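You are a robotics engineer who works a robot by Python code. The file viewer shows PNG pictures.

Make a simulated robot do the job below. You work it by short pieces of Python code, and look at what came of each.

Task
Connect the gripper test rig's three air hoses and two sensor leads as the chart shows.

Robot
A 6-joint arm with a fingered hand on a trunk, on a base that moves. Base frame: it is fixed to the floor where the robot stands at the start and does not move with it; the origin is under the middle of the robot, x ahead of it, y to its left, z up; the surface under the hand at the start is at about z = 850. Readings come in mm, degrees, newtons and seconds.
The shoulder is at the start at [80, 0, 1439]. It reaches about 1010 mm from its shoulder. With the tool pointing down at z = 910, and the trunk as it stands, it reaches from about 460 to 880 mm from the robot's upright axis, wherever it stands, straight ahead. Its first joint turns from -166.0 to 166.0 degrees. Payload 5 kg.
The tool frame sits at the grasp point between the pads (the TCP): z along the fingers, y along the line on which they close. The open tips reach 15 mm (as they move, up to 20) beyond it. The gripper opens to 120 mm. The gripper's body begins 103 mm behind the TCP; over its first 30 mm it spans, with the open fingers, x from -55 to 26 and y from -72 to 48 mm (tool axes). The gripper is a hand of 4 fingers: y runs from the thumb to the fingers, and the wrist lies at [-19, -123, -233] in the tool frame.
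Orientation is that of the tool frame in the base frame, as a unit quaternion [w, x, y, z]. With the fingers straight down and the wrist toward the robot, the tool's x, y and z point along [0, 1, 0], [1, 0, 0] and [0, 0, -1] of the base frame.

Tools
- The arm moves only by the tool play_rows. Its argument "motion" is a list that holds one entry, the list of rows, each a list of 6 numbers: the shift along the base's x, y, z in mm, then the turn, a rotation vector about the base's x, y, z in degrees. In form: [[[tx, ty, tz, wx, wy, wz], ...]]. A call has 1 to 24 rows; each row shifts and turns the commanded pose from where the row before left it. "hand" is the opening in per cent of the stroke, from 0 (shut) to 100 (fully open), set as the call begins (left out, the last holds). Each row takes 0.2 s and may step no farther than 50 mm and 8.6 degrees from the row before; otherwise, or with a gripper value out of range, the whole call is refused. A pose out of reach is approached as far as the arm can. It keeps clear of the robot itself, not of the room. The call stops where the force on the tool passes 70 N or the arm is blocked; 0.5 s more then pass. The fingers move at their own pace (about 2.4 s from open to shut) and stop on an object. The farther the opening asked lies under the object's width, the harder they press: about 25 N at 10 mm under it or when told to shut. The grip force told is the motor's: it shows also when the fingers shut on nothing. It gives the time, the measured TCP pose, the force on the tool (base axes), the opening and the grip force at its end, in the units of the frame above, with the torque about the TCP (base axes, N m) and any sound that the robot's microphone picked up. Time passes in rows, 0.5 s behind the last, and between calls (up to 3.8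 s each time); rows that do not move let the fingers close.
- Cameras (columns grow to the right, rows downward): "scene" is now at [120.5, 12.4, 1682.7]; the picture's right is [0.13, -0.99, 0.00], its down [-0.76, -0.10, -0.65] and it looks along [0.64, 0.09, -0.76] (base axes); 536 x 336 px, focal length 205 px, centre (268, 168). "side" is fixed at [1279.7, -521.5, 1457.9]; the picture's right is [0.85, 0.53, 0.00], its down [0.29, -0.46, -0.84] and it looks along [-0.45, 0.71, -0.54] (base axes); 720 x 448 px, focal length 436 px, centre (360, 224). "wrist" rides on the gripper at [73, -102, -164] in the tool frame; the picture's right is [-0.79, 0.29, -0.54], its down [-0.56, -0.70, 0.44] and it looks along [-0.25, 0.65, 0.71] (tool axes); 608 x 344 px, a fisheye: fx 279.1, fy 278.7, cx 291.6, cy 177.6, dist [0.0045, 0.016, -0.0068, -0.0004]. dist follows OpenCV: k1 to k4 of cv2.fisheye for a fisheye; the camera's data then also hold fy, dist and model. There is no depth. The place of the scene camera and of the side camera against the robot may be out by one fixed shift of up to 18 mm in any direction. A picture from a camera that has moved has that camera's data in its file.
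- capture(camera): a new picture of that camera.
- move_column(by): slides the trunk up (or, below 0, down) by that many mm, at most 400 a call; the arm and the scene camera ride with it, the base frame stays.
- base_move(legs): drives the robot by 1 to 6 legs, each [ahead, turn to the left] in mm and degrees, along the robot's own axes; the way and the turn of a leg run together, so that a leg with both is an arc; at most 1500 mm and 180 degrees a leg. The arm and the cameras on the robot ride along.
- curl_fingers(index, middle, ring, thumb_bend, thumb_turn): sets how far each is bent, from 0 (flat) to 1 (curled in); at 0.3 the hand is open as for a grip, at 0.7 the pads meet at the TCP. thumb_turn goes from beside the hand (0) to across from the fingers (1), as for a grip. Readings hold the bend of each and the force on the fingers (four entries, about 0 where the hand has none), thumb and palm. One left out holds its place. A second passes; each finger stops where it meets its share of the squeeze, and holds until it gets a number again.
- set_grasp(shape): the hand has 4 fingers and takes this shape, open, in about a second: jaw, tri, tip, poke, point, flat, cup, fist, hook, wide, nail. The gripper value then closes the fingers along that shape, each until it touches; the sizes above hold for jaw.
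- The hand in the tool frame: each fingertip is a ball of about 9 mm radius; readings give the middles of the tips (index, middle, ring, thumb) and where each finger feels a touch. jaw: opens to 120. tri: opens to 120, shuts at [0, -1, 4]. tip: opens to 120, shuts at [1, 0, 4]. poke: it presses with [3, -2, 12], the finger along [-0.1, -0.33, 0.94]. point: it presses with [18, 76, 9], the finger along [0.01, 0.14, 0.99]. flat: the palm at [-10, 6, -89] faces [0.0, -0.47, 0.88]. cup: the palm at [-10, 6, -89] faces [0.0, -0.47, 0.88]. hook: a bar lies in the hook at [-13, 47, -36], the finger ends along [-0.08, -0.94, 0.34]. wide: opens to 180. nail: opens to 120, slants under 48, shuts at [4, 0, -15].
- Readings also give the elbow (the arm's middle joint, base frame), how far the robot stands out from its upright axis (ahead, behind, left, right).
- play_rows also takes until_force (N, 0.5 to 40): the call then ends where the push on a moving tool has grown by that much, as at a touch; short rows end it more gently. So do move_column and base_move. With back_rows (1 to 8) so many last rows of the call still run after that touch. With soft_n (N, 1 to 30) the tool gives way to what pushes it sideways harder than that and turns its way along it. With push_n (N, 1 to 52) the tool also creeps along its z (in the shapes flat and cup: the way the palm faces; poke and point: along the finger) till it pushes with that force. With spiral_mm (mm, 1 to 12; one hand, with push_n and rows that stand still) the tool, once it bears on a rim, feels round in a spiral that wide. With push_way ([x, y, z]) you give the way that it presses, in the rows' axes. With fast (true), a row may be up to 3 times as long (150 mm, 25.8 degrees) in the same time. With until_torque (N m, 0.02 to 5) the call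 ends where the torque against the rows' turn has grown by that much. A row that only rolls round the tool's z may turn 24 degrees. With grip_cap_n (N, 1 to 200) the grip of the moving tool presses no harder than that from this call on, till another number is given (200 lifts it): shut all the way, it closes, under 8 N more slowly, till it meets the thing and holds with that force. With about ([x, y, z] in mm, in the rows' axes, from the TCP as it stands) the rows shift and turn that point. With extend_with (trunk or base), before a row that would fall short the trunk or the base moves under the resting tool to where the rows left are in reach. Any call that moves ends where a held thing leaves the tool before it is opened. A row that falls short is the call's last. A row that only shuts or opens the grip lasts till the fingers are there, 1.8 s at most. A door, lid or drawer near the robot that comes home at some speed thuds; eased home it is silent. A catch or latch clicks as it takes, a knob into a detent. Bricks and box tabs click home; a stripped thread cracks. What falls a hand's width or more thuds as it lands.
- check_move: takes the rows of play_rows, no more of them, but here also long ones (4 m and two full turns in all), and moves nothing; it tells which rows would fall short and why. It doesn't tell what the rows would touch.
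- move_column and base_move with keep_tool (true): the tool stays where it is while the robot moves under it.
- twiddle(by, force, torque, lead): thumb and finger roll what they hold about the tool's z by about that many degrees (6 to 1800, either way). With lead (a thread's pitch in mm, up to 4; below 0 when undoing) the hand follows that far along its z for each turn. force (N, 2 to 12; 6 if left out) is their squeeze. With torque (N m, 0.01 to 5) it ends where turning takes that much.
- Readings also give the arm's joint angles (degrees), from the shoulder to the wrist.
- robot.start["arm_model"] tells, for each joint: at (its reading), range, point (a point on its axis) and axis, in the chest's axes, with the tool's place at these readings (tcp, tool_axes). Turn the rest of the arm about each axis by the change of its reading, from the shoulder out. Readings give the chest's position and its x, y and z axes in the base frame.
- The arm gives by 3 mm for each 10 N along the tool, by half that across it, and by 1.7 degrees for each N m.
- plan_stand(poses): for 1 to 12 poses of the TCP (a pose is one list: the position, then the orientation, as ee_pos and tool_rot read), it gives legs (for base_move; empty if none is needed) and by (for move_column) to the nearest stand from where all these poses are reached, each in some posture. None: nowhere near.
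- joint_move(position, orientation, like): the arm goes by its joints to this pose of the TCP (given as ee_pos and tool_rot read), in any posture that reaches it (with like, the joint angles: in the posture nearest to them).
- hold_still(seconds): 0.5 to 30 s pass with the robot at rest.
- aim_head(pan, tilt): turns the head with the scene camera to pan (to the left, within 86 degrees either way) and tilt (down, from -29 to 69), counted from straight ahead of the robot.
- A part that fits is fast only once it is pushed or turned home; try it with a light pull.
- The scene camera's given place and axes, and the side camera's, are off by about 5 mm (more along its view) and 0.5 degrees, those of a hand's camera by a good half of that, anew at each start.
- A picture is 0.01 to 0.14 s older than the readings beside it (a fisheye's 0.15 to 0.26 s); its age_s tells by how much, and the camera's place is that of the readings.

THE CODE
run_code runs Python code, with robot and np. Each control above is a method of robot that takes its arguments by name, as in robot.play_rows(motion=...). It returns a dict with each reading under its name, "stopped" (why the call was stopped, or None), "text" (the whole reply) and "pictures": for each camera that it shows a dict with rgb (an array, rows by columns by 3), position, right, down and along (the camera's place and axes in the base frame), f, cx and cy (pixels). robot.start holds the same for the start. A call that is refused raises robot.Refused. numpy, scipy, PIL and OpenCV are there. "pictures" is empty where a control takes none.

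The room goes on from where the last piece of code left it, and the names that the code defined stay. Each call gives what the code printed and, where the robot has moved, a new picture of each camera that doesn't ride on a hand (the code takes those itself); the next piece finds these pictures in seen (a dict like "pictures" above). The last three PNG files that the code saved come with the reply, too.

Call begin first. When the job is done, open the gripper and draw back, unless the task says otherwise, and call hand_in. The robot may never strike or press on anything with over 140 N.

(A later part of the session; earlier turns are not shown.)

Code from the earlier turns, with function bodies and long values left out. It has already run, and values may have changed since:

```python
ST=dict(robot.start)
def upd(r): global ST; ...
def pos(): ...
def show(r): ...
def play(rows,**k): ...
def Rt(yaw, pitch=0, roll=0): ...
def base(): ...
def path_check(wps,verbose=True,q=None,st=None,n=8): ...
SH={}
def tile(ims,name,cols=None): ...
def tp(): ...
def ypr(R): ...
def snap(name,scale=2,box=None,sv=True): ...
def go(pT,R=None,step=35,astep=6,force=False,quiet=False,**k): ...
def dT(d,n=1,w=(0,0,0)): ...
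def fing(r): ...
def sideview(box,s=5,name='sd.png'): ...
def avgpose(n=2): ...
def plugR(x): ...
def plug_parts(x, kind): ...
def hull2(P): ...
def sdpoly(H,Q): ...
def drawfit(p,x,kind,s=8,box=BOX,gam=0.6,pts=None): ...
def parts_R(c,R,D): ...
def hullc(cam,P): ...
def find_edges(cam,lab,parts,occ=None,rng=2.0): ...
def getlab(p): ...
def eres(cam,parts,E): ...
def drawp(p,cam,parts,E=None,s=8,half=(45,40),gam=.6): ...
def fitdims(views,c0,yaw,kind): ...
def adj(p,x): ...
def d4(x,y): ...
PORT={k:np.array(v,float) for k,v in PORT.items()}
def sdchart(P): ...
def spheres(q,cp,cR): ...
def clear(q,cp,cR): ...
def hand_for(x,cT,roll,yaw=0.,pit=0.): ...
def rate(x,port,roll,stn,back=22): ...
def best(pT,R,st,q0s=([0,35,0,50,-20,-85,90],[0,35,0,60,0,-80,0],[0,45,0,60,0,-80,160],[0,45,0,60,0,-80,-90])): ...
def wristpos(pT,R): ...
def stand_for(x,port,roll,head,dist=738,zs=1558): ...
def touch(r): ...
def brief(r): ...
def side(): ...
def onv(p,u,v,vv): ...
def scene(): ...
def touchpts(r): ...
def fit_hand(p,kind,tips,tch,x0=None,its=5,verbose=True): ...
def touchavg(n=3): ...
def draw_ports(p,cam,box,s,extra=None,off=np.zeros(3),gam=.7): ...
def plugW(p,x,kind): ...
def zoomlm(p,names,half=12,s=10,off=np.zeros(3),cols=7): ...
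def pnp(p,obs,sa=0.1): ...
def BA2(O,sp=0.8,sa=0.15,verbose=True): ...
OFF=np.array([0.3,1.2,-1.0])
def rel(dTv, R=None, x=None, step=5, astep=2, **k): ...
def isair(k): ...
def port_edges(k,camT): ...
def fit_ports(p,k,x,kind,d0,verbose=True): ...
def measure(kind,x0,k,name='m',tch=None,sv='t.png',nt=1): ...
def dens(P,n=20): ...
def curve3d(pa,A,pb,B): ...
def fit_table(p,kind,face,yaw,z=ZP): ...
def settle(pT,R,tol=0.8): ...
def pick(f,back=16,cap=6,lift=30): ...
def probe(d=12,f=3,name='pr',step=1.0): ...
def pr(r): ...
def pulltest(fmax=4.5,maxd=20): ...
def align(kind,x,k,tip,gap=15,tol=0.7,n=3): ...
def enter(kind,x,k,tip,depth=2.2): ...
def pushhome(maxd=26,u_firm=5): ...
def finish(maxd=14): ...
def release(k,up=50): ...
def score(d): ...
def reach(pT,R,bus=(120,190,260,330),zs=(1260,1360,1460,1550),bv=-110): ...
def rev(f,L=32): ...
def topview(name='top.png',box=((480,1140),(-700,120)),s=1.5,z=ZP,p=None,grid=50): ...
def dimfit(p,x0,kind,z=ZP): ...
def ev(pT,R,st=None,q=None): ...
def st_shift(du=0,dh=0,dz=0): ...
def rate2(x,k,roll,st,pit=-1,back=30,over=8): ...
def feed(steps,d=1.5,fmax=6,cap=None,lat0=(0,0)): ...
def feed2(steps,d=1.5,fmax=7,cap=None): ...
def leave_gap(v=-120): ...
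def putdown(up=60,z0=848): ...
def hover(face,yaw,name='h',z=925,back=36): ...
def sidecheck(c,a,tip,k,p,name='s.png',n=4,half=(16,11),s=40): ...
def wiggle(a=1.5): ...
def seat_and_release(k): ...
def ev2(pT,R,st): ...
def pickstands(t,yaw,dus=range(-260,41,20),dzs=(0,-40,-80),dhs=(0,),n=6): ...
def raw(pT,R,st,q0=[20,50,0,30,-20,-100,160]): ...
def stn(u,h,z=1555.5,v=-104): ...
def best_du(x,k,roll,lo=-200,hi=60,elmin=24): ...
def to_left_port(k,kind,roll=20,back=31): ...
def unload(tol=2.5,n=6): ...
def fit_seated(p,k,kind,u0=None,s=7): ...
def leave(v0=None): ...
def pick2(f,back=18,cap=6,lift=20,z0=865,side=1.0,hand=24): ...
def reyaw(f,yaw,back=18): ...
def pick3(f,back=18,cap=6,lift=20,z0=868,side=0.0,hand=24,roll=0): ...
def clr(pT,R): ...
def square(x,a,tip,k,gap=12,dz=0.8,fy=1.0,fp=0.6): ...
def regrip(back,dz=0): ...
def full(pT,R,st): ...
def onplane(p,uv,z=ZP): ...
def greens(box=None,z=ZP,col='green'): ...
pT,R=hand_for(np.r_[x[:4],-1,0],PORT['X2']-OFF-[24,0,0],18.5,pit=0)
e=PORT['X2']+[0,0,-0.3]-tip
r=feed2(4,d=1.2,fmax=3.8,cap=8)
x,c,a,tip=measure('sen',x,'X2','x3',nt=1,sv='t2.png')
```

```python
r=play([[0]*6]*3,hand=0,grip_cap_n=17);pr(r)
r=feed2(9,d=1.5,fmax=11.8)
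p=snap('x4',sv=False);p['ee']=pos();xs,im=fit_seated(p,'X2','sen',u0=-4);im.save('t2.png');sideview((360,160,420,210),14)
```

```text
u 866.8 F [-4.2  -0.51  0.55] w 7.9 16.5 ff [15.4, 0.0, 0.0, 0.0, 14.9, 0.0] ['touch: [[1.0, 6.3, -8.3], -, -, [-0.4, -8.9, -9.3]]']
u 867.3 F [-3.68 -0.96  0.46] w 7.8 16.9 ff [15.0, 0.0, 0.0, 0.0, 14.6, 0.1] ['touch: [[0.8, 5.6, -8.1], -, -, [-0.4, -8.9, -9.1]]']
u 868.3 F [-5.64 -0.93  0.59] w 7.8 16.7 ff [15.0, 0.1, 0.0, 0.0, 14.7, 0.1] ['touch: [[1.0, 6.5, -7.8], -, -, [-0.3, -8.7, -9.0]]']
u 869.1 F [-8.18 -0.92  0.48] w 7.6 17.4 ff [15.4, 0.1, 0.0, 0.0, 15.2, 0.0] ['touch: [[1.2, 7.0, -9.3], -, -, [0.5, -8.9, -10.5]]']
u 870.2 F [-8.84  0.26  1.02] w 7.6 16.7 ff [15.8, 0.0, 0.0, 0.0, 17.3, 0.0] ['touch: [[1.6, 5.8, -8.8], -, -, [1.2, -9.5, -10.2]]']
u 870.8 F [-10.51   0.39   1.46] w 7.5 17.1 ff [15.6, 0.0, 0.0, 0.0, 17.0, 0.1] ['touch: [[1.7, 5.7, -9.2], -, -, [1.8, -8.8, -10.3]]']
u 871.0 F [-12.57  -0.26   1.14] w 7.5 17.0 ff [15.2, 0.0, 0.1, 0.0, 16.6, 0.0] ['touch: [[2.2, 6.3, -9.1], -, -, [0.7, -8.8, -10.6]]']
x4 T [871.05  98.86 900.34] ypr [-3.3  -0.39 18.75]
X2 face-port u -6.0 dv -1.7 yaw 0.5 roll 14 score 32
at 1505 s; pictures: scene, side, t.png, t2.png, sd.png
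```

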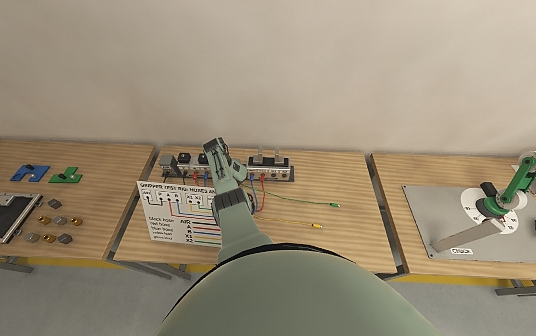

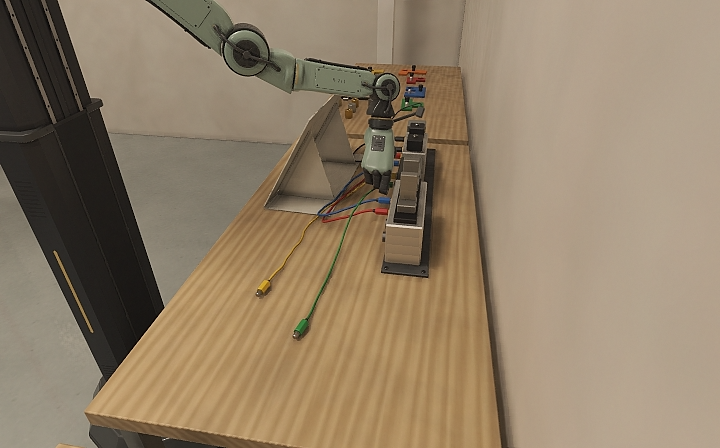

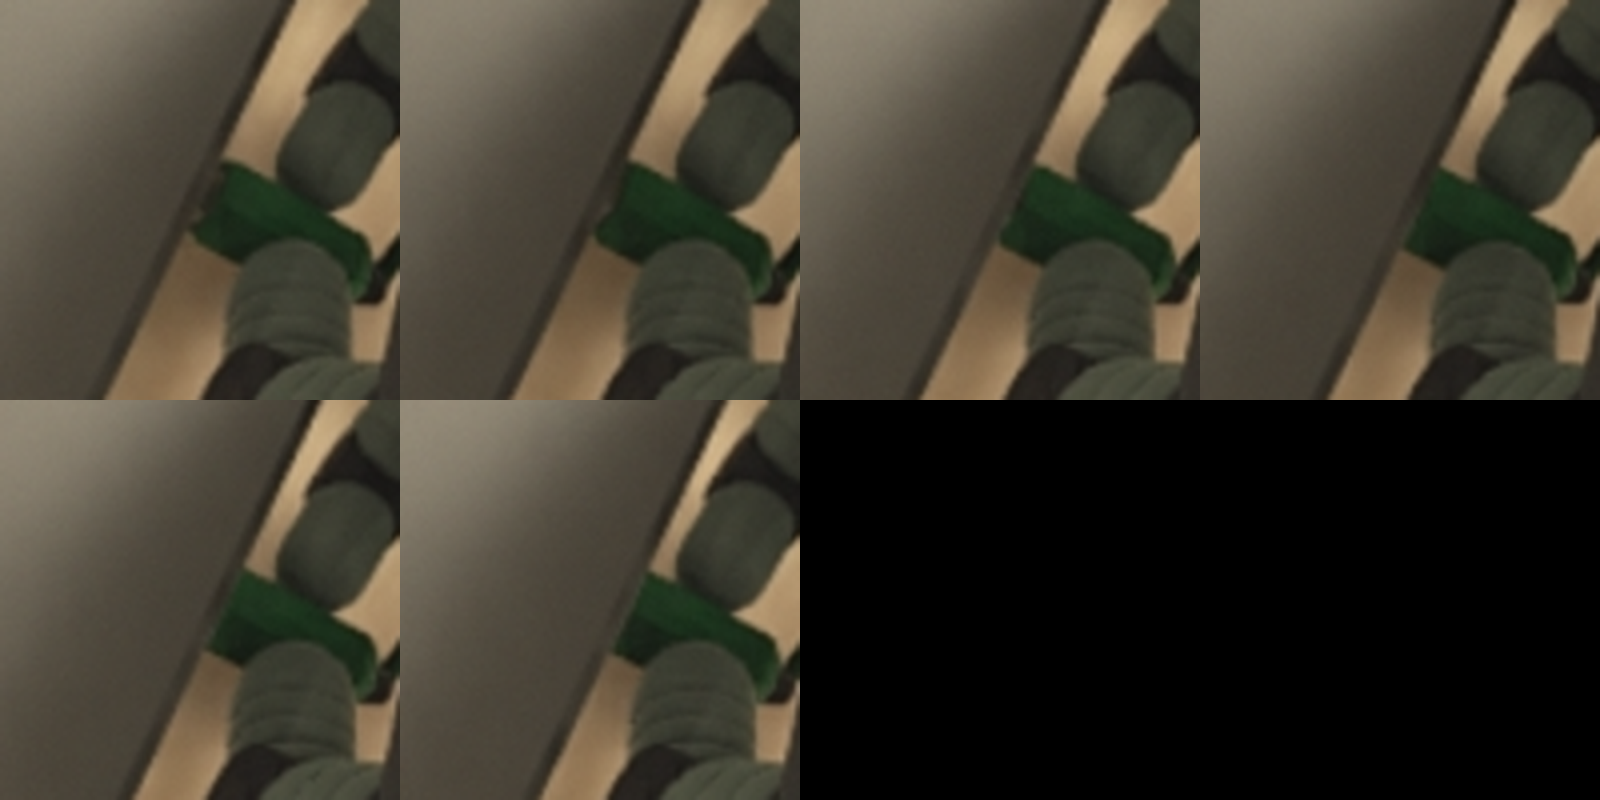

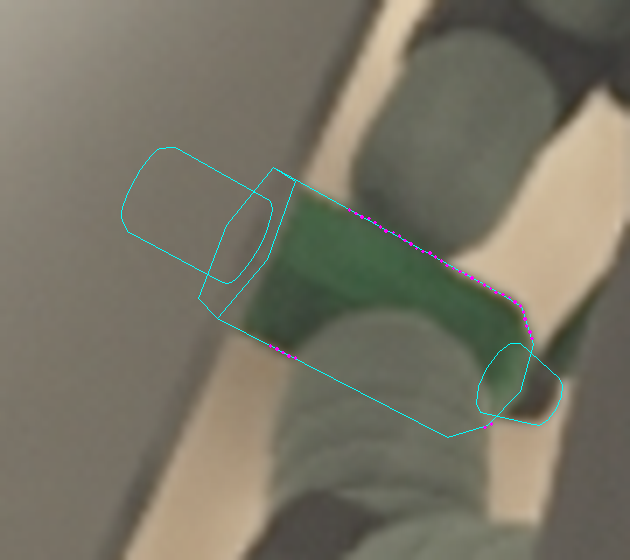

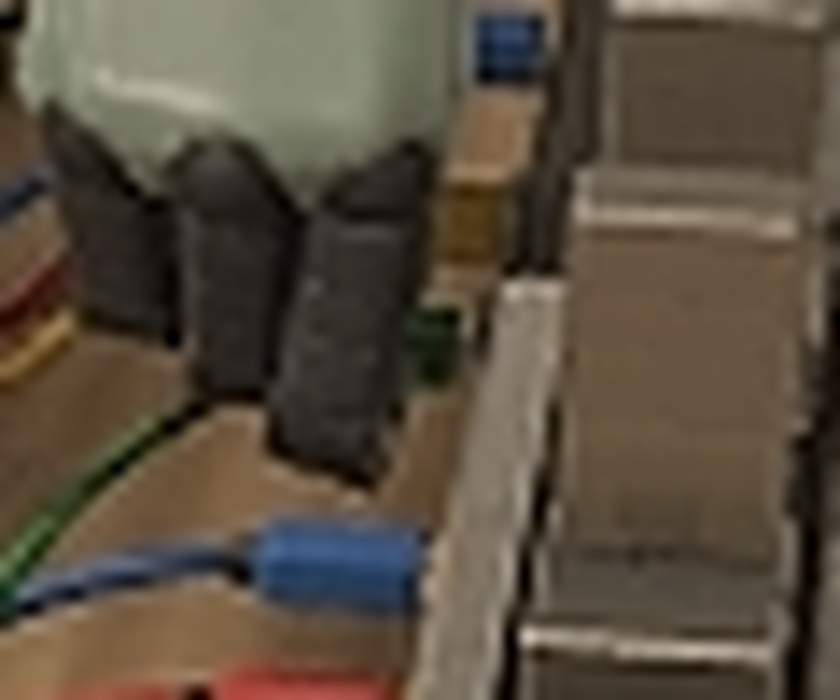

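```python
r=play([[0]*6]*3,hand=0,grip_cap_n=40);pr(r)
r=feed2(8,d=1.5,fmax=20)
```

```text
u 871.1 F [-12.54  -0.13   1.43] w 6.8 24.7 ff [21.6, 0.0, 0.0, 0.0, 22.6, 0.1] ['touch: [[0.9, 6.0, -9.7], -, -, [1.2, -8.8, -9.4]]']
u 875.4 F [-9.66  1.24  2.09] w 6.9 25.6 ff [21.4, 0.1, 0.1, 0.0, 24.1, 0.1] ['touch: [[2.2, 5.7, -8.4], -, -, [1.7, -9.0, -9.0]]', 'heard: snap']
at 1507 s; pictures: scene, side, t.png
```

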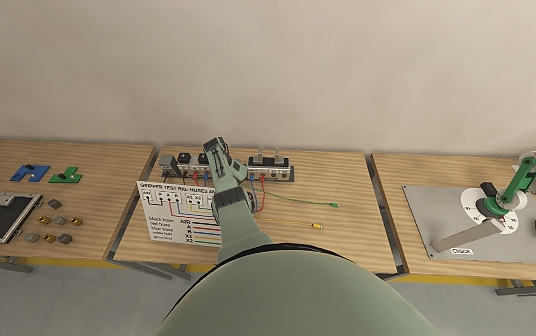

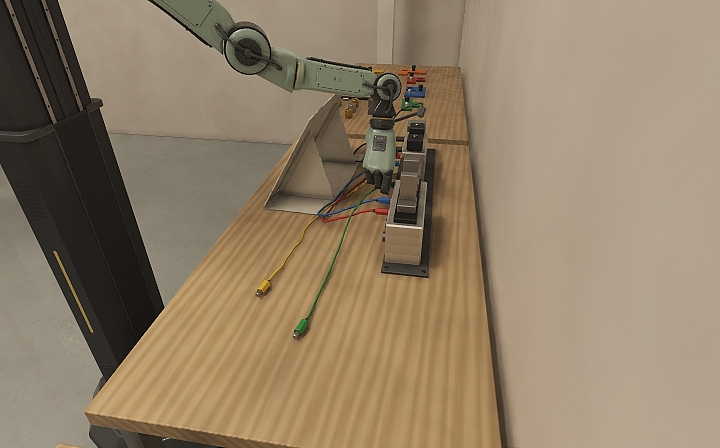

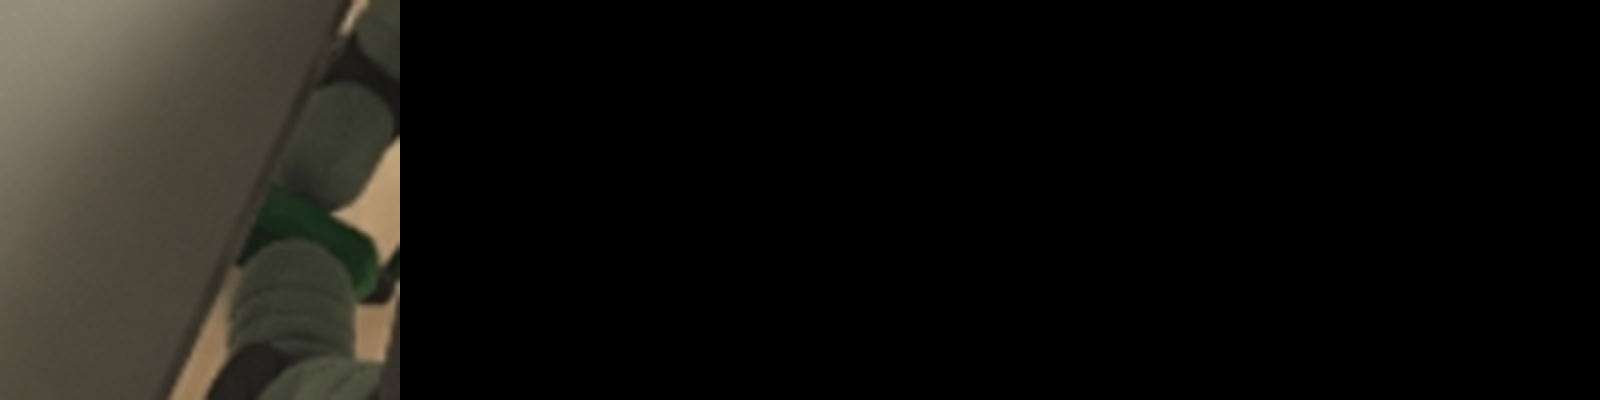

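```python
r=feed2(5,d=1.5,fmax=14.5)
ok=seat_and_release('X2')
go([838,95,958],Rt(0,-5,20),step=10)
p=snap('x5');p['ee']=pos();xs,im=fit_seated(p,'X2','sen');xs2,im2=fit_seated(p,'X1','sen');tile([im,im2],'t2.png',2)
```

```text
u 875.6 F [-13.32   1.81   1.89] w 6.9 24.9 ff [21.1, 0.1, 0.0, 0.0, 24.2, 0.0] ['touch: [[2.2, 6.8, -9.0], -, -, [0.7, -8.8, -9.3]]']
u 875.7 F [-14.34   0.35   1.22] w 6.9 25.1 ff [21.4, 0.1, 0.0, 0.0, 23.3, 0.0] ['touch: [[2.7, 5.8, -9.1], -, -, [1.2, -9.0, -9.4]]']
u 875.7 F [-16.48   0.08   2.17] w 6.9 25.4 ff [21.6, 0.0, 0.1, 0.0, 23.4, 0.1] ['touch: [[2.2, 6.0, -9.4], -, -, [0.4, -8.7, -9.3]]']
u 877.9 F [-15.99  -0.16   2.08] w 6.7 25.0 ff [24.1, 0.1, 0.0, 0.0, 25.5, 0.0] ['touch: [[1.5, 5.7, -8.8], -, -, [-0.7, -8.9, -8.8]]']
u 877.8 F [-11.98  -0.19   0.93] w 6.7 24.7 ff [24.1, 0.0, 0.0, 0.1, 25.4, 0.0] ['touch: [[2.0, 6.2, -8.9], -, -, [-1.1, -9.5, -9.0]]']
u 877.7 F [-8.39 -0.12 -0.56] w 6.6 25.2 ff [24.3, 0.0, 0.0, 0.1, 24.7, 0.0] ['touch: [[1.9, 5.9, -8.6], -, -, [-0.6, -9.1, -9.5]]']
u 877.6 F [-3.97  0.51 -0.81] w 6.4 24.8 ff [23.6, 0.0, 0.0, 0.1, 24.7, 0.0] ['touch: [[0.7, 6.0, -8.4], -, -, [-0.6, -9.0, -8.9]]']
u 876.9 F [ 0.7  -0.29 -0.34] w 6.4 24.7 ff [24.7, 0.0, 0.0, 0.0, 23.9, 0.0] ['touch: [[1.3, 5.6, -8.9], -, -, [-0.9, -9.0, -8.7]]']
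u 876.9 F [6.45 0.51 0.47] w 6.4 25.0 ff [25.2, 0.0, 0.0, 0.0, 24.5, 0.1] ['touch: [[2.2, 5.8, -8.7], -, -, [0.5, -7.9, -9.3]]']
u 877.0 F [ 0.82 -0.33  0.7 ] w 6.4 25.4 ff [24.8, 0.0, 0.0, 0.0, 24.2, 0.1] ['touch: [[2.2, 6.0, -8.9], -, -, [0.2, -8.7, -9.0]]']
holds True
u 877.0 F [ 0.17 -0.01  0.53] w 25.8 0.1 ff [0.0, 0.0, 0.0, 0.0, 0.1, 0.0] []
u 853.3 F [ 0.15 -0.17  0.9 ] w 25.8 0.0 ff [0.0, 0.0, 0.1, 0.2, 0.1, 0.1] []
stop: None | T [837.22  92.23 958.  ] F [-0.13 -0.05 -0.1 ] tq [0.04 0.02 0.01] w 25.8 0.0 q [-22.7, 25.8, 0.0, 71.8, -17.5, -100.8, 114.5] t 1521.4
   > joints allow a turn about the tool's z of: [70.0, -240.0]
x5 T [837.77  92.94 957.04] ypr [ 0.16 -4.86 20.01]
X2 face-port u -1.3 dv -0.8 yaw -0.9 roll 26 score 50
X1 face-port u -1.4 dv -0.9 yaw -0.2 roll 16 score 47
at 1522 s; pictures: scene, side, t.png, x5.png, t2.png
```

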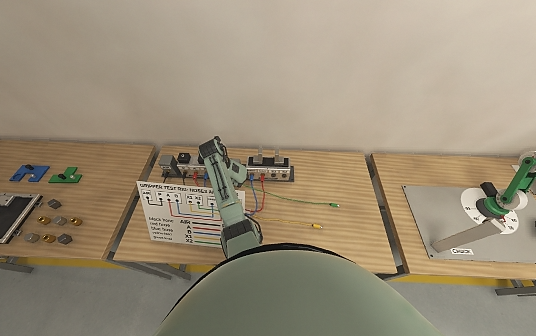

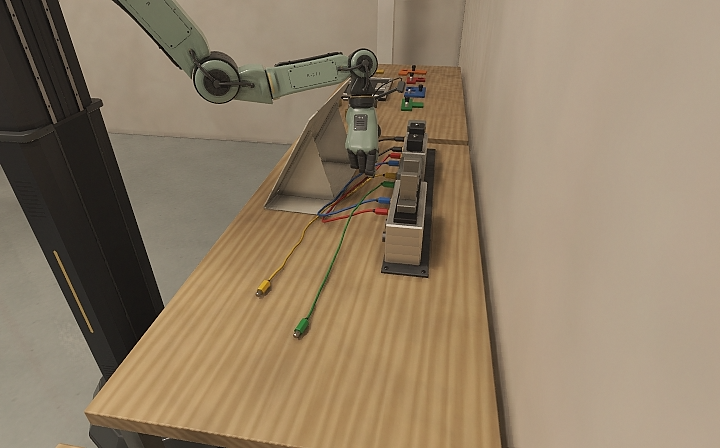

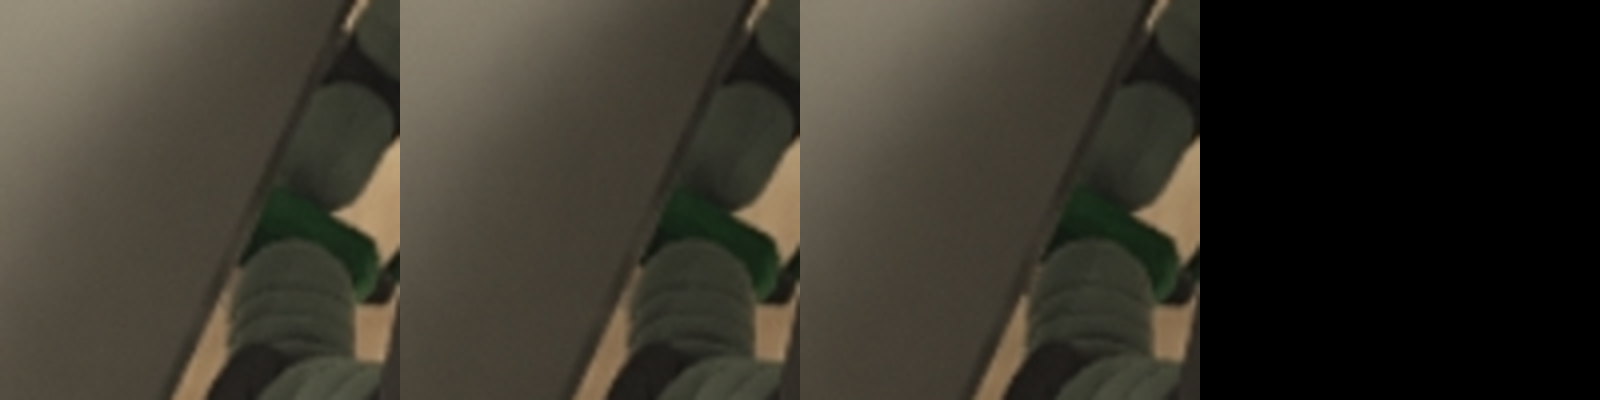

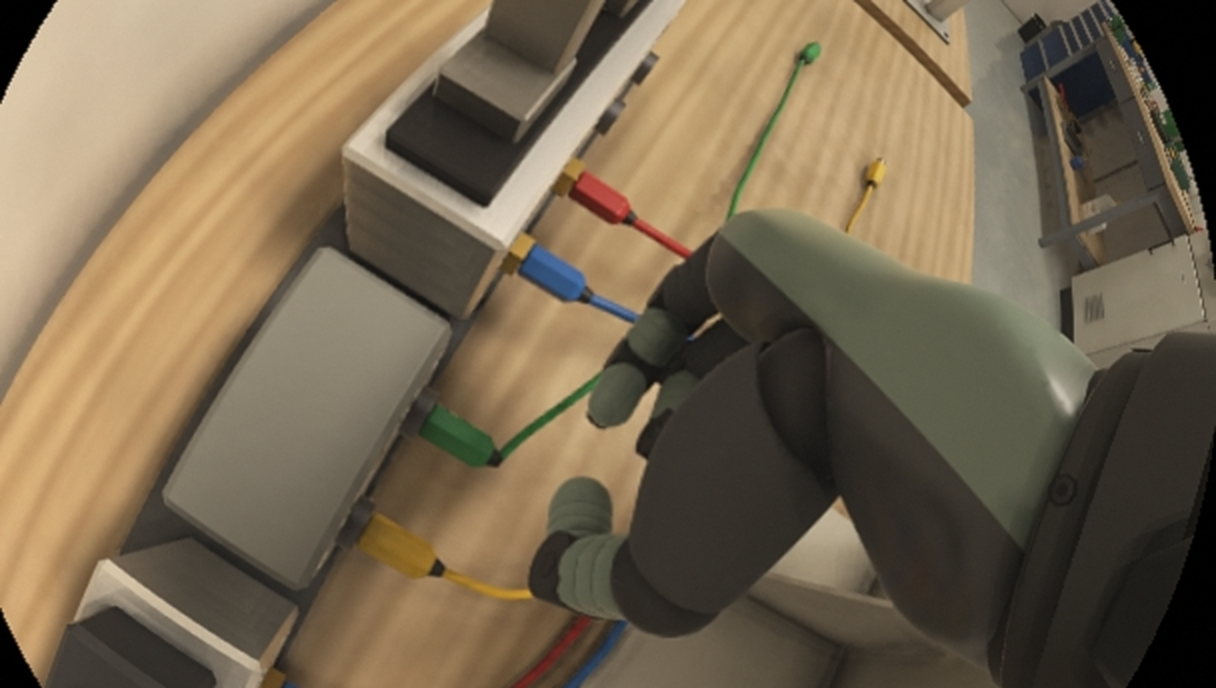

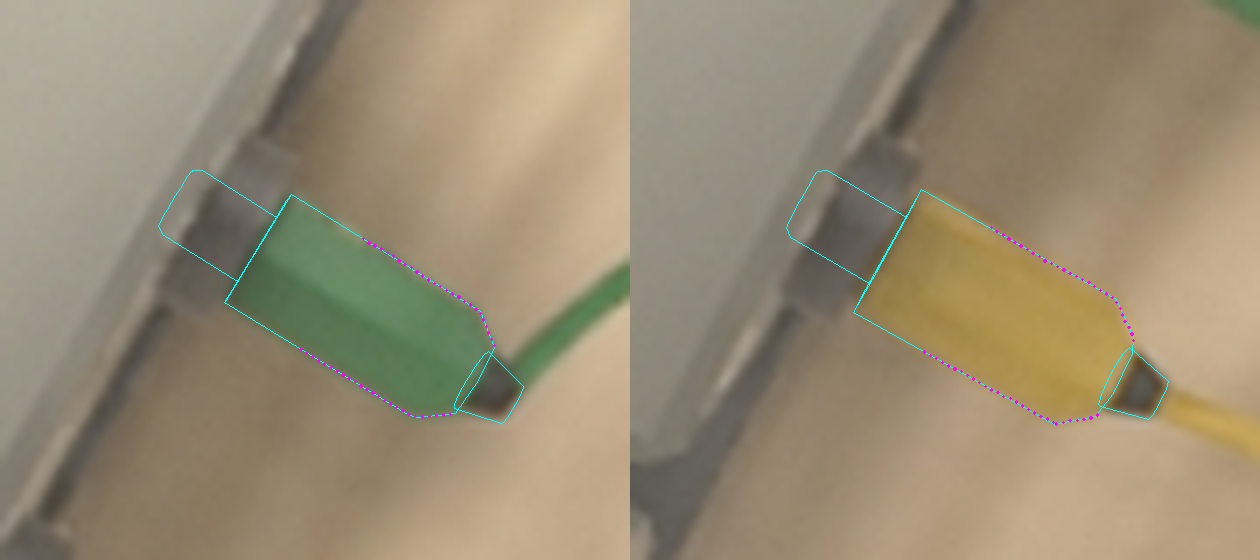

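```python
for w in [([847,40,970],Rt(0,-4,20)),([835,-100,975],Rt(5,-3,20)),([790,-330,950],Rt(0,0,15))]: go(*w,step=22,quiet=True)
topview('top.png',box=((560,1000),(-560,100)),s=1.8)
print(base())
for du in (40,60,80,100):
  for dz in (0,-40):
    print(du,dz,ev2([772,-395,845],Rt(-90),st_shift(du,0,dz)),ev2([772,-395,868],Rt(-90,0,2),st_shift(du,0,dz)))
```

```text
[ 217.83 -108.31    2.5 ]
40 0 None None
40 -40 None {'lim': 11, 'el': 30, 'q6': -104, 'q7': 154, 'cl': (177, 'rig')}
60 0 None {'lim': 14, 'el': 16, 'q6': -93, 'q7': 156, 'cl': (177, 'rig')}
60 -40 {'lim': 16, 'el': 21, 'q6': -98, 'q7': 155, 'cl': (167, 'rig')} {'lim': 6, 'el': 41, 'q6': -108, 'q7': 151, 'cl': (177, 'rig')}
80 0 None {'lim': 13, 'el': 34, 'q6': -101, 'q7': 152, 'cl': (177, 'rig')}
80 -40 {'lim': 9, 'el': 35, 'q6': -105, 'q7': 152, 'cl': (167, 'rig')} {'lim': 3, 'el': 48, 'q6': -111, 'q7': 149, 'cl': (177, 'rig')}
100 0 {'lim': 18, 'el': 25, 'q6': -96, 'q7': 154, 'cl': (167, 'rig')} {'lim': 10, 'el': 43, 'q6': -105, 'q7': 150, 'cl': (177, 'rig')}
100 -40 {'lim': 6, 'el': 44, 'q6': -109, 'q7': 150, 'cl': (167, 'rig')} {'lim': 1, 'el': 55, 'q6': -114, 'q7': 147, 'cl': (177, 'rig')}
at 1527 s; pictures: scene, side, top.png
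```

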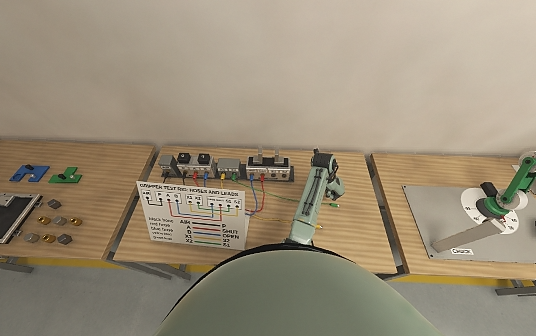

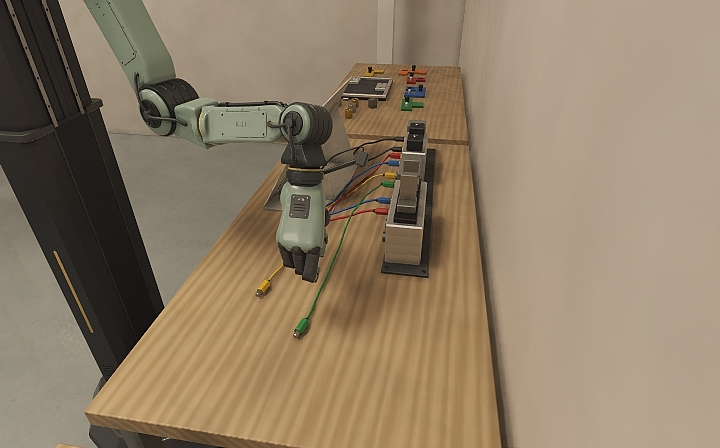

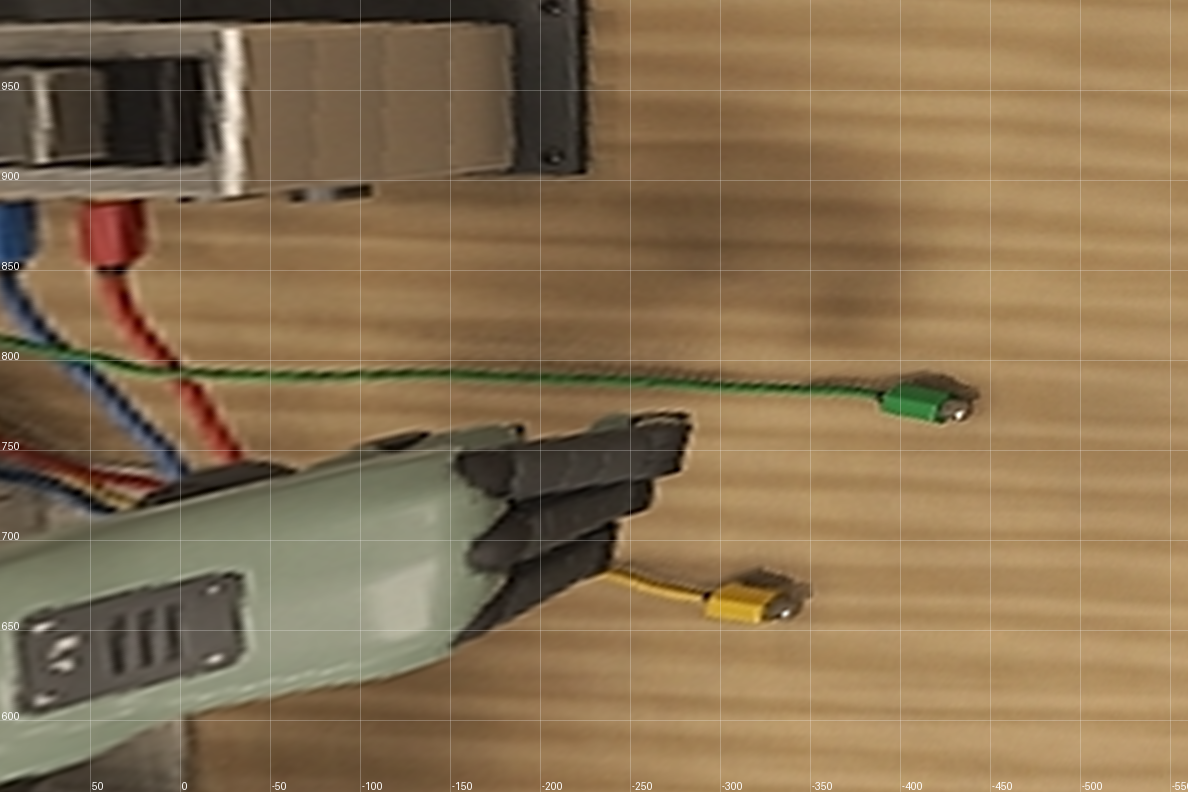

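```python
for du,dz in ((105,0),(105,-15),(95,-20),(115,0)):
    print(du,dz,ev2([776,-401,844],Rt(-97),st_shift(du,0,dz)),ev2([776,-395,868],Rt(-97,0,2),st_shift(du,0,dz)))
r=upd(robot.base_move(legs=[[105,0]],keep_tool=True));show(r);print(base())
r=upd(robot.move_column(by=-15,keep_tool=True));show(r)
wps=[([790,-370,915],Rt(-50,0,22)),([783,-385,885],Rt(-82,0,14)),([777,-392,868],Rt(-96,0,2))]
if path_check(wps):
    for w in wps: go(*w,step=15,quiet=True,hand=24)
    p=snap('g11');f,im=fit_table(p,'sen',(773,-423),-100);im.save('t.png')
```

```text
105 0 None {'lim': 10, 'el': 39, 'q6': -105, 'q7': 156, 'cl': (183, 'rig')}
105 -15 {'lim': 14, 'el': 25, 'q6': -99, 'q7': 158, 'cl': (176, 'wall')} {'lim': 6, 'el': 45, 'q6': -109, 'q7': 155, 'cl': (183, 'rig')}
95 -20 {'lim': 13, 'el': 20, 'q6': -97, 'q7': 159, 'cl': (176, 'wall')} {'lim': 6, 'el': 43, 'q6': -108, 'q7': 156, 'cl': (183, 'rig')}
115 0 {'lim': 13, 'el': 20, 'q6': -95, 'q7': 158, 'cl': (176, 'wall')} {'lim': 8, 'el': 43, 'q6': -106, 'q7': 155, 'cl': (183, 'rig')}
stop: None | T [ 790.66 -330.1   948.4 ] F [0.13 0.05 0.1 ] tq [0.   0.01 0.01] w 25.8 0.1 q [27.3, 4.2, 0.0, 100.5, -19.8, -94.8, 61.9] t 1530.0
[ 321.91 -102.17    2.3 ]
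stop: None | T [ 788.58 -329.89  948.3 ] F [-0.61  0.36  0.7 ] tq [-0.03  0.03 -0.02] w 25.8 0.1 q [27.3, 4.5, 0.0, 102.7, -19.9, -97.2, 61.0] t 1530.9
  wp [ 790 -370  915] q [33, 12, 0, 89, -15, -105, 106] lim 10.1 err 0.0 {'chart': (163, 'elbow'), 'wall': (236, 'cam'), 'table': (67, 'index'), 'rig': (151, 'thumb'), 'next': (316, 'index'), 'plugs': (256, 'thumb')}
  wp [ 783 -385  885] q [32, 19, 0, 72, -15, -109, 139] lim 6.0 err 0.0 {'chart': (163, 'elbow'), 'wall': (234, 'wrist'), 'table': (42, 'index'), 'rig': (151, 'thumb'), 'next': (284, 'cam'), 'plugs': (256, 'thumb')}
  wp [ 777 -392  868] q [32, 31, 0, 46, -14, -109, 155] lim 4.5 err 0.0 {'chart': (163, 'elbow'), 'wall': (183, 'wrist'), 'table': (32, 'index'), 'rig': (151, 'thumb'), 'next': (259, 'cam'), 'plugs': (256, 'thumb')}
g11 T [ 778.68 -393.12  868.97] ypr [-95.77   0.33   2.01]
table fit [ 774.05 -420.97 -100.67] ee-cam [-2.61 -0.97 -1.07]
at 1536 s; pictures: scene, side, g11.png, t.png
```

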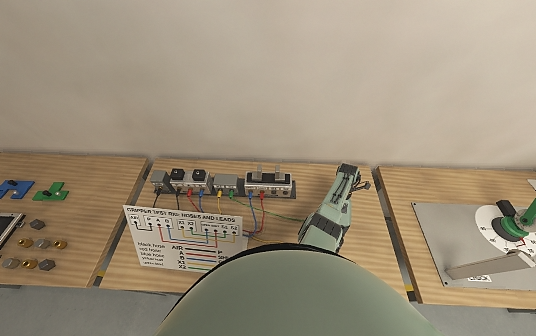

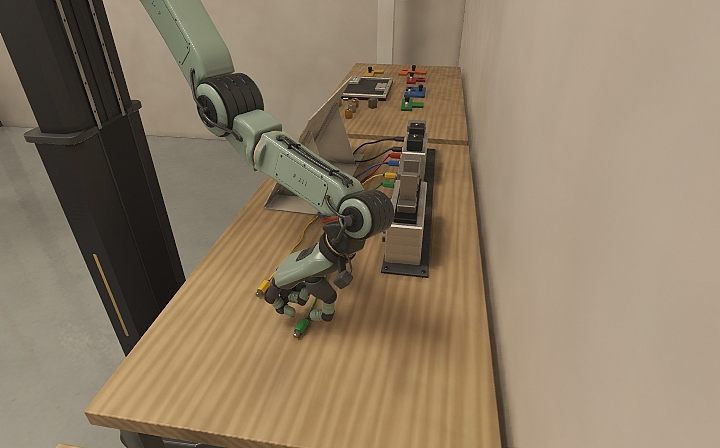

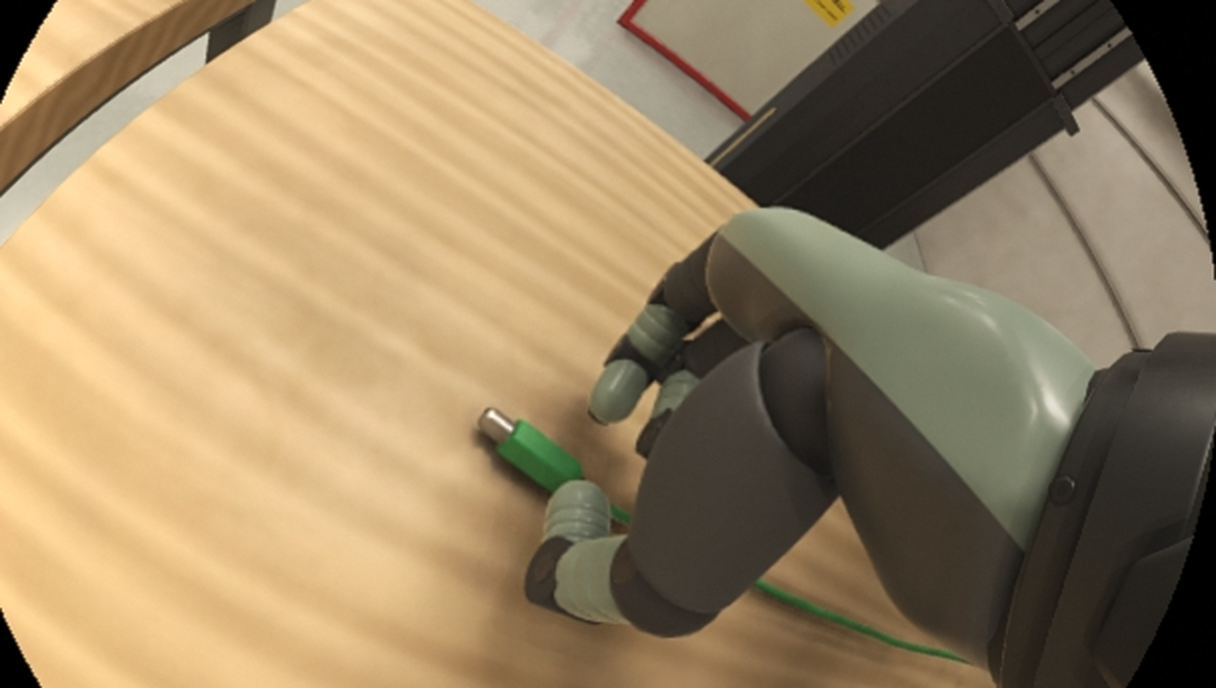

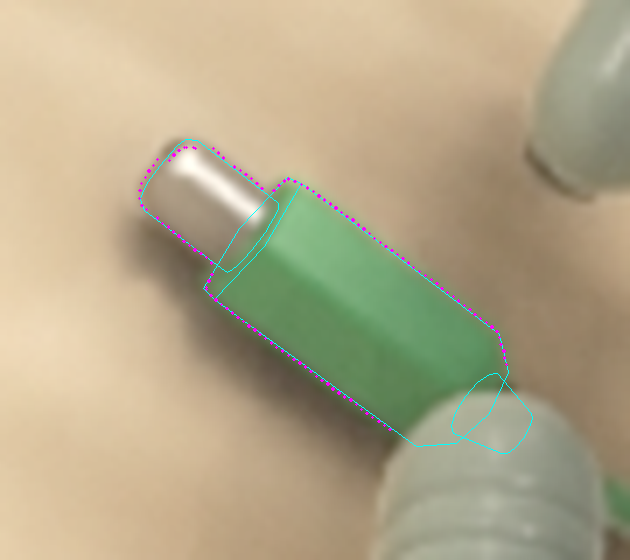

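```python
g=reyaw(f,-95);a=np.array([np.cos(np.radians(g[2])),np.sin(np.radians(g[2]))]);t=g[:2]-a*22.6
print(ev2([*t,843],Rt(-95),st_shift(0)),ev2([*t,862],Rt(-95),st_shift(0)))
ims=pick2(g,back=19,cap=6,lift=14,z0=862,side=0.0);tile(ims,'t.png',3)
p=SH['pk2'];x,i1=fit_hand(p,'sen',ST['fingertips'],touchpts(ST),np.array([22.5,-3.3,-13.5,-1,1,0]));i1.save('t2.png')
```

```text
{'lim': 15, 'el': 28, 'q6': -100, 'q7': 156, 'cl': (175, 'rig')} {'lim': 8, 'el': 38, 'q6': -106, 'q7': 155, 'cl': (176, 'wall')}
stop: stopped in row 10: the force on the tool changed by as much as was asked; the commanded pose now lies on the row's line, as far along as the tool got | T [ 773.24 -399.08  844.8 ] F [-0.28 -0.42  1.8 ] tq [-0.    0.02 -0.01] w 28.6 0.2 q [32.6, 37.7, 0.0, 29.1, -15.0, -101.0, 156.7] t 1541.6
   > touch: [[8.6, 17.6, -5.2], -, -, -]
   > joints allow a turn about the tool's z of: [10.0, -280.0]
   > stopped in row 10: the force on the tool changed by as much as was asked; the commanded pose now lies on the row's line, as far along as the tool got
pk0 T [ 774.83 -399.1   844.15] ypr [-95.28   0.09  -0.21]
1544.7 w 13.6 6.2 I [5.1, 14.4, -14.8] T [2.9, -17.3, -17.1] ['touch: [[6.6, 9.0, -13.0], -, -, [3.0, -11.2, -13.6]]'] 6.9 5.3 None
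pk1 T [ 776.06 -399.92  842.3 ] ypr [-95.27   0.1   -0.11]
1546.1 w 13.1 6.2 I [5.1, 14.4, -14.8] T [2.9, -17.3, -17.1] ['touch: [[5.1, 6.6, -14.5], -, -, [2.9, -11.0, -14.6]]'] 4.3 4.1 None
pk2 T [ 776.31 -397.83  855.08] ypr [-95.35   0.11  -0.15]
  fit 78.2 [ 22.1   -1.72 -14.26   1.25   2.26   0.  ]
  fit 78.0 [ 22.11  -1.87 -14.48   0.88   2.79  -0.14]
  fit 71.1 [ 22.06  -2.71 -15.97  -2.88   6.72  -9.67]
  tip [ 34.09  -1.46 -14.74] touch mid [  4.55  -1.8  -14.7 ]
at 1547 s; pictures: scene, side, t.png, t2.png
```

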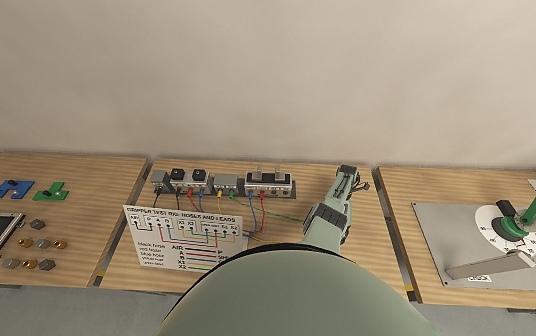

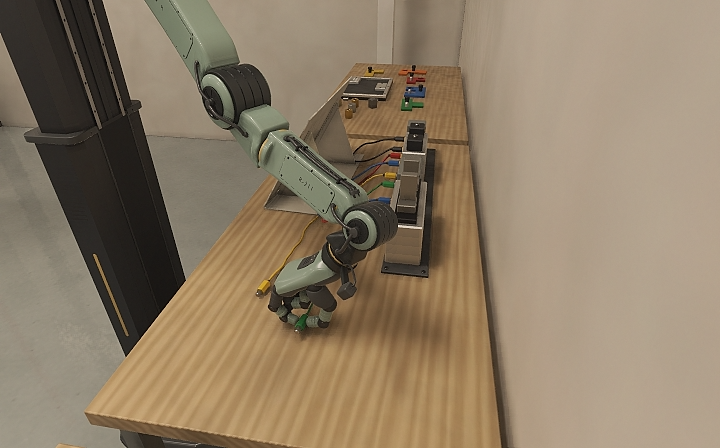

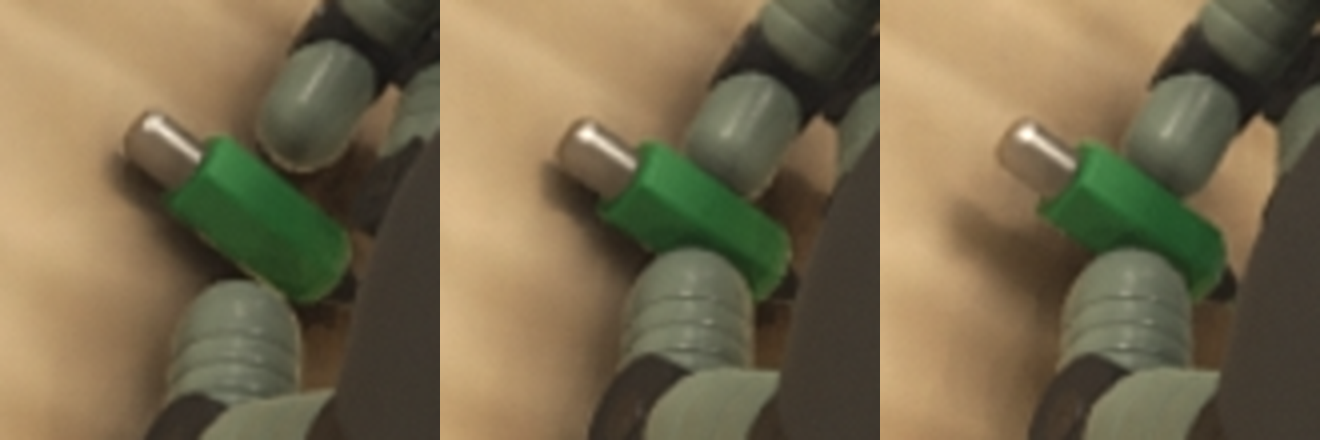

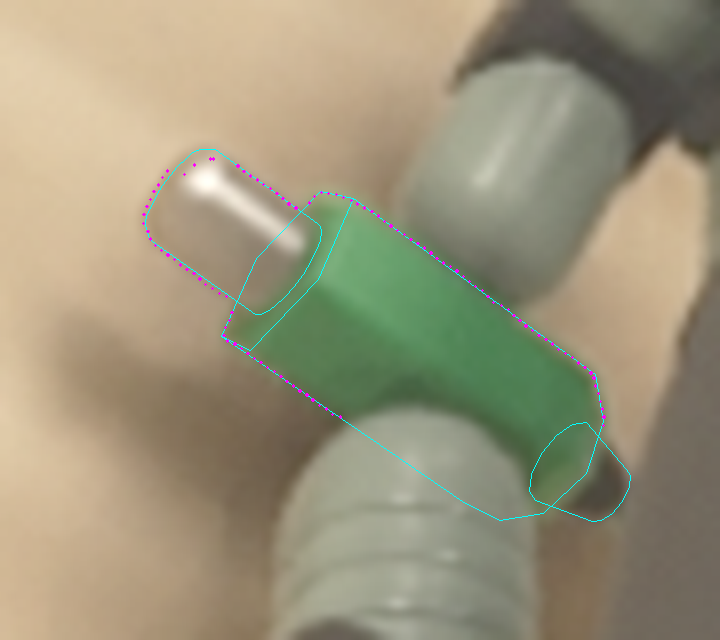

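```python
wps=[([782,-370,868],Rt(-82,0,5)),([795,-320,885],Rt(-55,0,10)),([808,-265,897],Rt(-28,0,14)),([818,-215,902],Rt(-12,0,17))]
xx=np.array([22,-3.2,-12,-2,1,0])
for roll in (18,22):
    for du in (-160,-140,-120,-100): print(roll,du,rate2(xx,'S1',roll,st_shift(du,0,15),back=24))
if path_check(wps):
    for w in wps: go(*w,step=8,astep=3,quiet=True);brief(ST)
    p=snap('g12',sv=False);x,i1=fit_hand(p,'sen',ST['fingertips'],touchavg(1),x);i1.save('t2.png');sideview((240,130,440,330),5)
```

```text
18 -160 {'chart': 43, 'chart_seat': 60, 'el': (44, 30, 21), 'lim': 31, 'rig': 2}
18 -140 {'chart': 38, 'chart_seat': 49, 'el': (52, 42, 38), 'lim': 28, 'rig': 2}
18 -120 {'chart': 35, 'chart_seat': 42, 'el': (59, 50, 47), 'lim': 25, 'rig': 2}
18 -100 {'chart': 32, 'chart_seat': 38, 'el': (64, 57, 55), 'lim': 23, 'rig': 2}
22 -160 {'chart': 54, 'chart_seat': 68, 'el': (45, 32, 25), 'lim': 31, 'rig': 2}
22 -140 {'chart': 49, 'chart_seat': 59, 'el': (53, 43, 39), 'lim': 28, 'rig': 2}
22 -120 {'chart': 46, 'chart_seat': 53, 'el': (60, 52, 48), 'lim': 25, 'rig': 2}
22 -100 {'chart': 44, 'chart_seat': 49, 'el': (65, 58, 56), 'lim': 23, 'rig': 2}
  wp [ 782 -370  868] q [28, 24, 0, 59, -18, -110, 144] lim 5.3 err 0.0 {'chart': (171, 'upper'), 'wall': (180, 'wrist'), 'table': (22, 'index'), 'rig': (150, 'wrist'), 'next': (258, 'cam'), 'plugs': (273, 'palm')}
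  wp [ 795 -320  885] q [22, 14, 0, 79, -23, -108, 122] lim 5.2 err 0.0 {'chart': (136, 'elbow'), 'wall': (180, 'wrist'), 'table': (22, 'index'), 'rig': (113, 'wrist'), 'next': (258, 'cam'), 'plugs': (228, 'thumb')}
  wp [ 808 -265  897] q [16, 7, 0, 90, -23, -103, 101] lim 5.2 err 0.0 {'chart': (117, 'elbow'), 'wall': (180, 'wrist'), 'table': (22, 'index'), 'rig': (71, 'thumb'), 'next': (258, 'cam'), 'plugs': (170, 'thumb')}
  wp [ 818 -215  902] q [11, 5, 0, 95, -20, -100, 90] lim 5.2 err 0.0 {'chart': (97, 'fore'), 'wall': (180, 'wrist'), 'table': (22, 'index'), 'rig': (43, 'cam'), 'next': (258, 'cam'), 'plugs': (126, 'thumb')}
1548.0 w 13.1 6.1 I [5.1, 14.4, -14.8] T [2.9, -17.3, -17.1] ['touch: [[5.1, 7.3, -14.7], -, -, [2.8, -11.4, -14.4]]'] 4.4 3.8 None
1550.3 w 13.1 5.9 I [5.1, 14.4, -14.8] T [2.9, -17.3, -17.1] ['touch: [[5.0, 6.7, -14.1], -, -, [3.0, -11.0, -14.2]]'] 4.3 3.9 None
1552.7 w 13.0 6.0 I [5.1, 14.4, -14.8] T [2.9, -17.3, -17.1] ['touch: [[4.9, 7.2, -14.4], -, -, [3.6, -10.4, -13.5]]'] 4.2 3.8 None
1554.4 w 13.0 5.7 I [5.1, 14.4, -14.8] T [2.9, -17.3, -17.1] ['touch: [[4.7, 6.5, -13.1], -, -, [3.4, -11.5, -12.9]]'] 4.2 3.8 None
g12 T [ 816.48 -214.92  901.59] ypr [-12.16   0.34  16.82]
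  fit 73.7 [ 21.91  -2.34 -14.62  -0.58   3.97  -1.67]
  fit 73.6 [ 21.9   -2.33 -14.61  -0.56   3.95  -1.72]
  fit 70.3 [ 22.03  -2.5  -15.18  -2.07   5.15  -7.91]
  tip [ 33.88  -2.46 -15.45] touch mid [  3.4  -2.1 -13.4]
at 1555 s; pictures: scene, side, t2.png, sd.png
```

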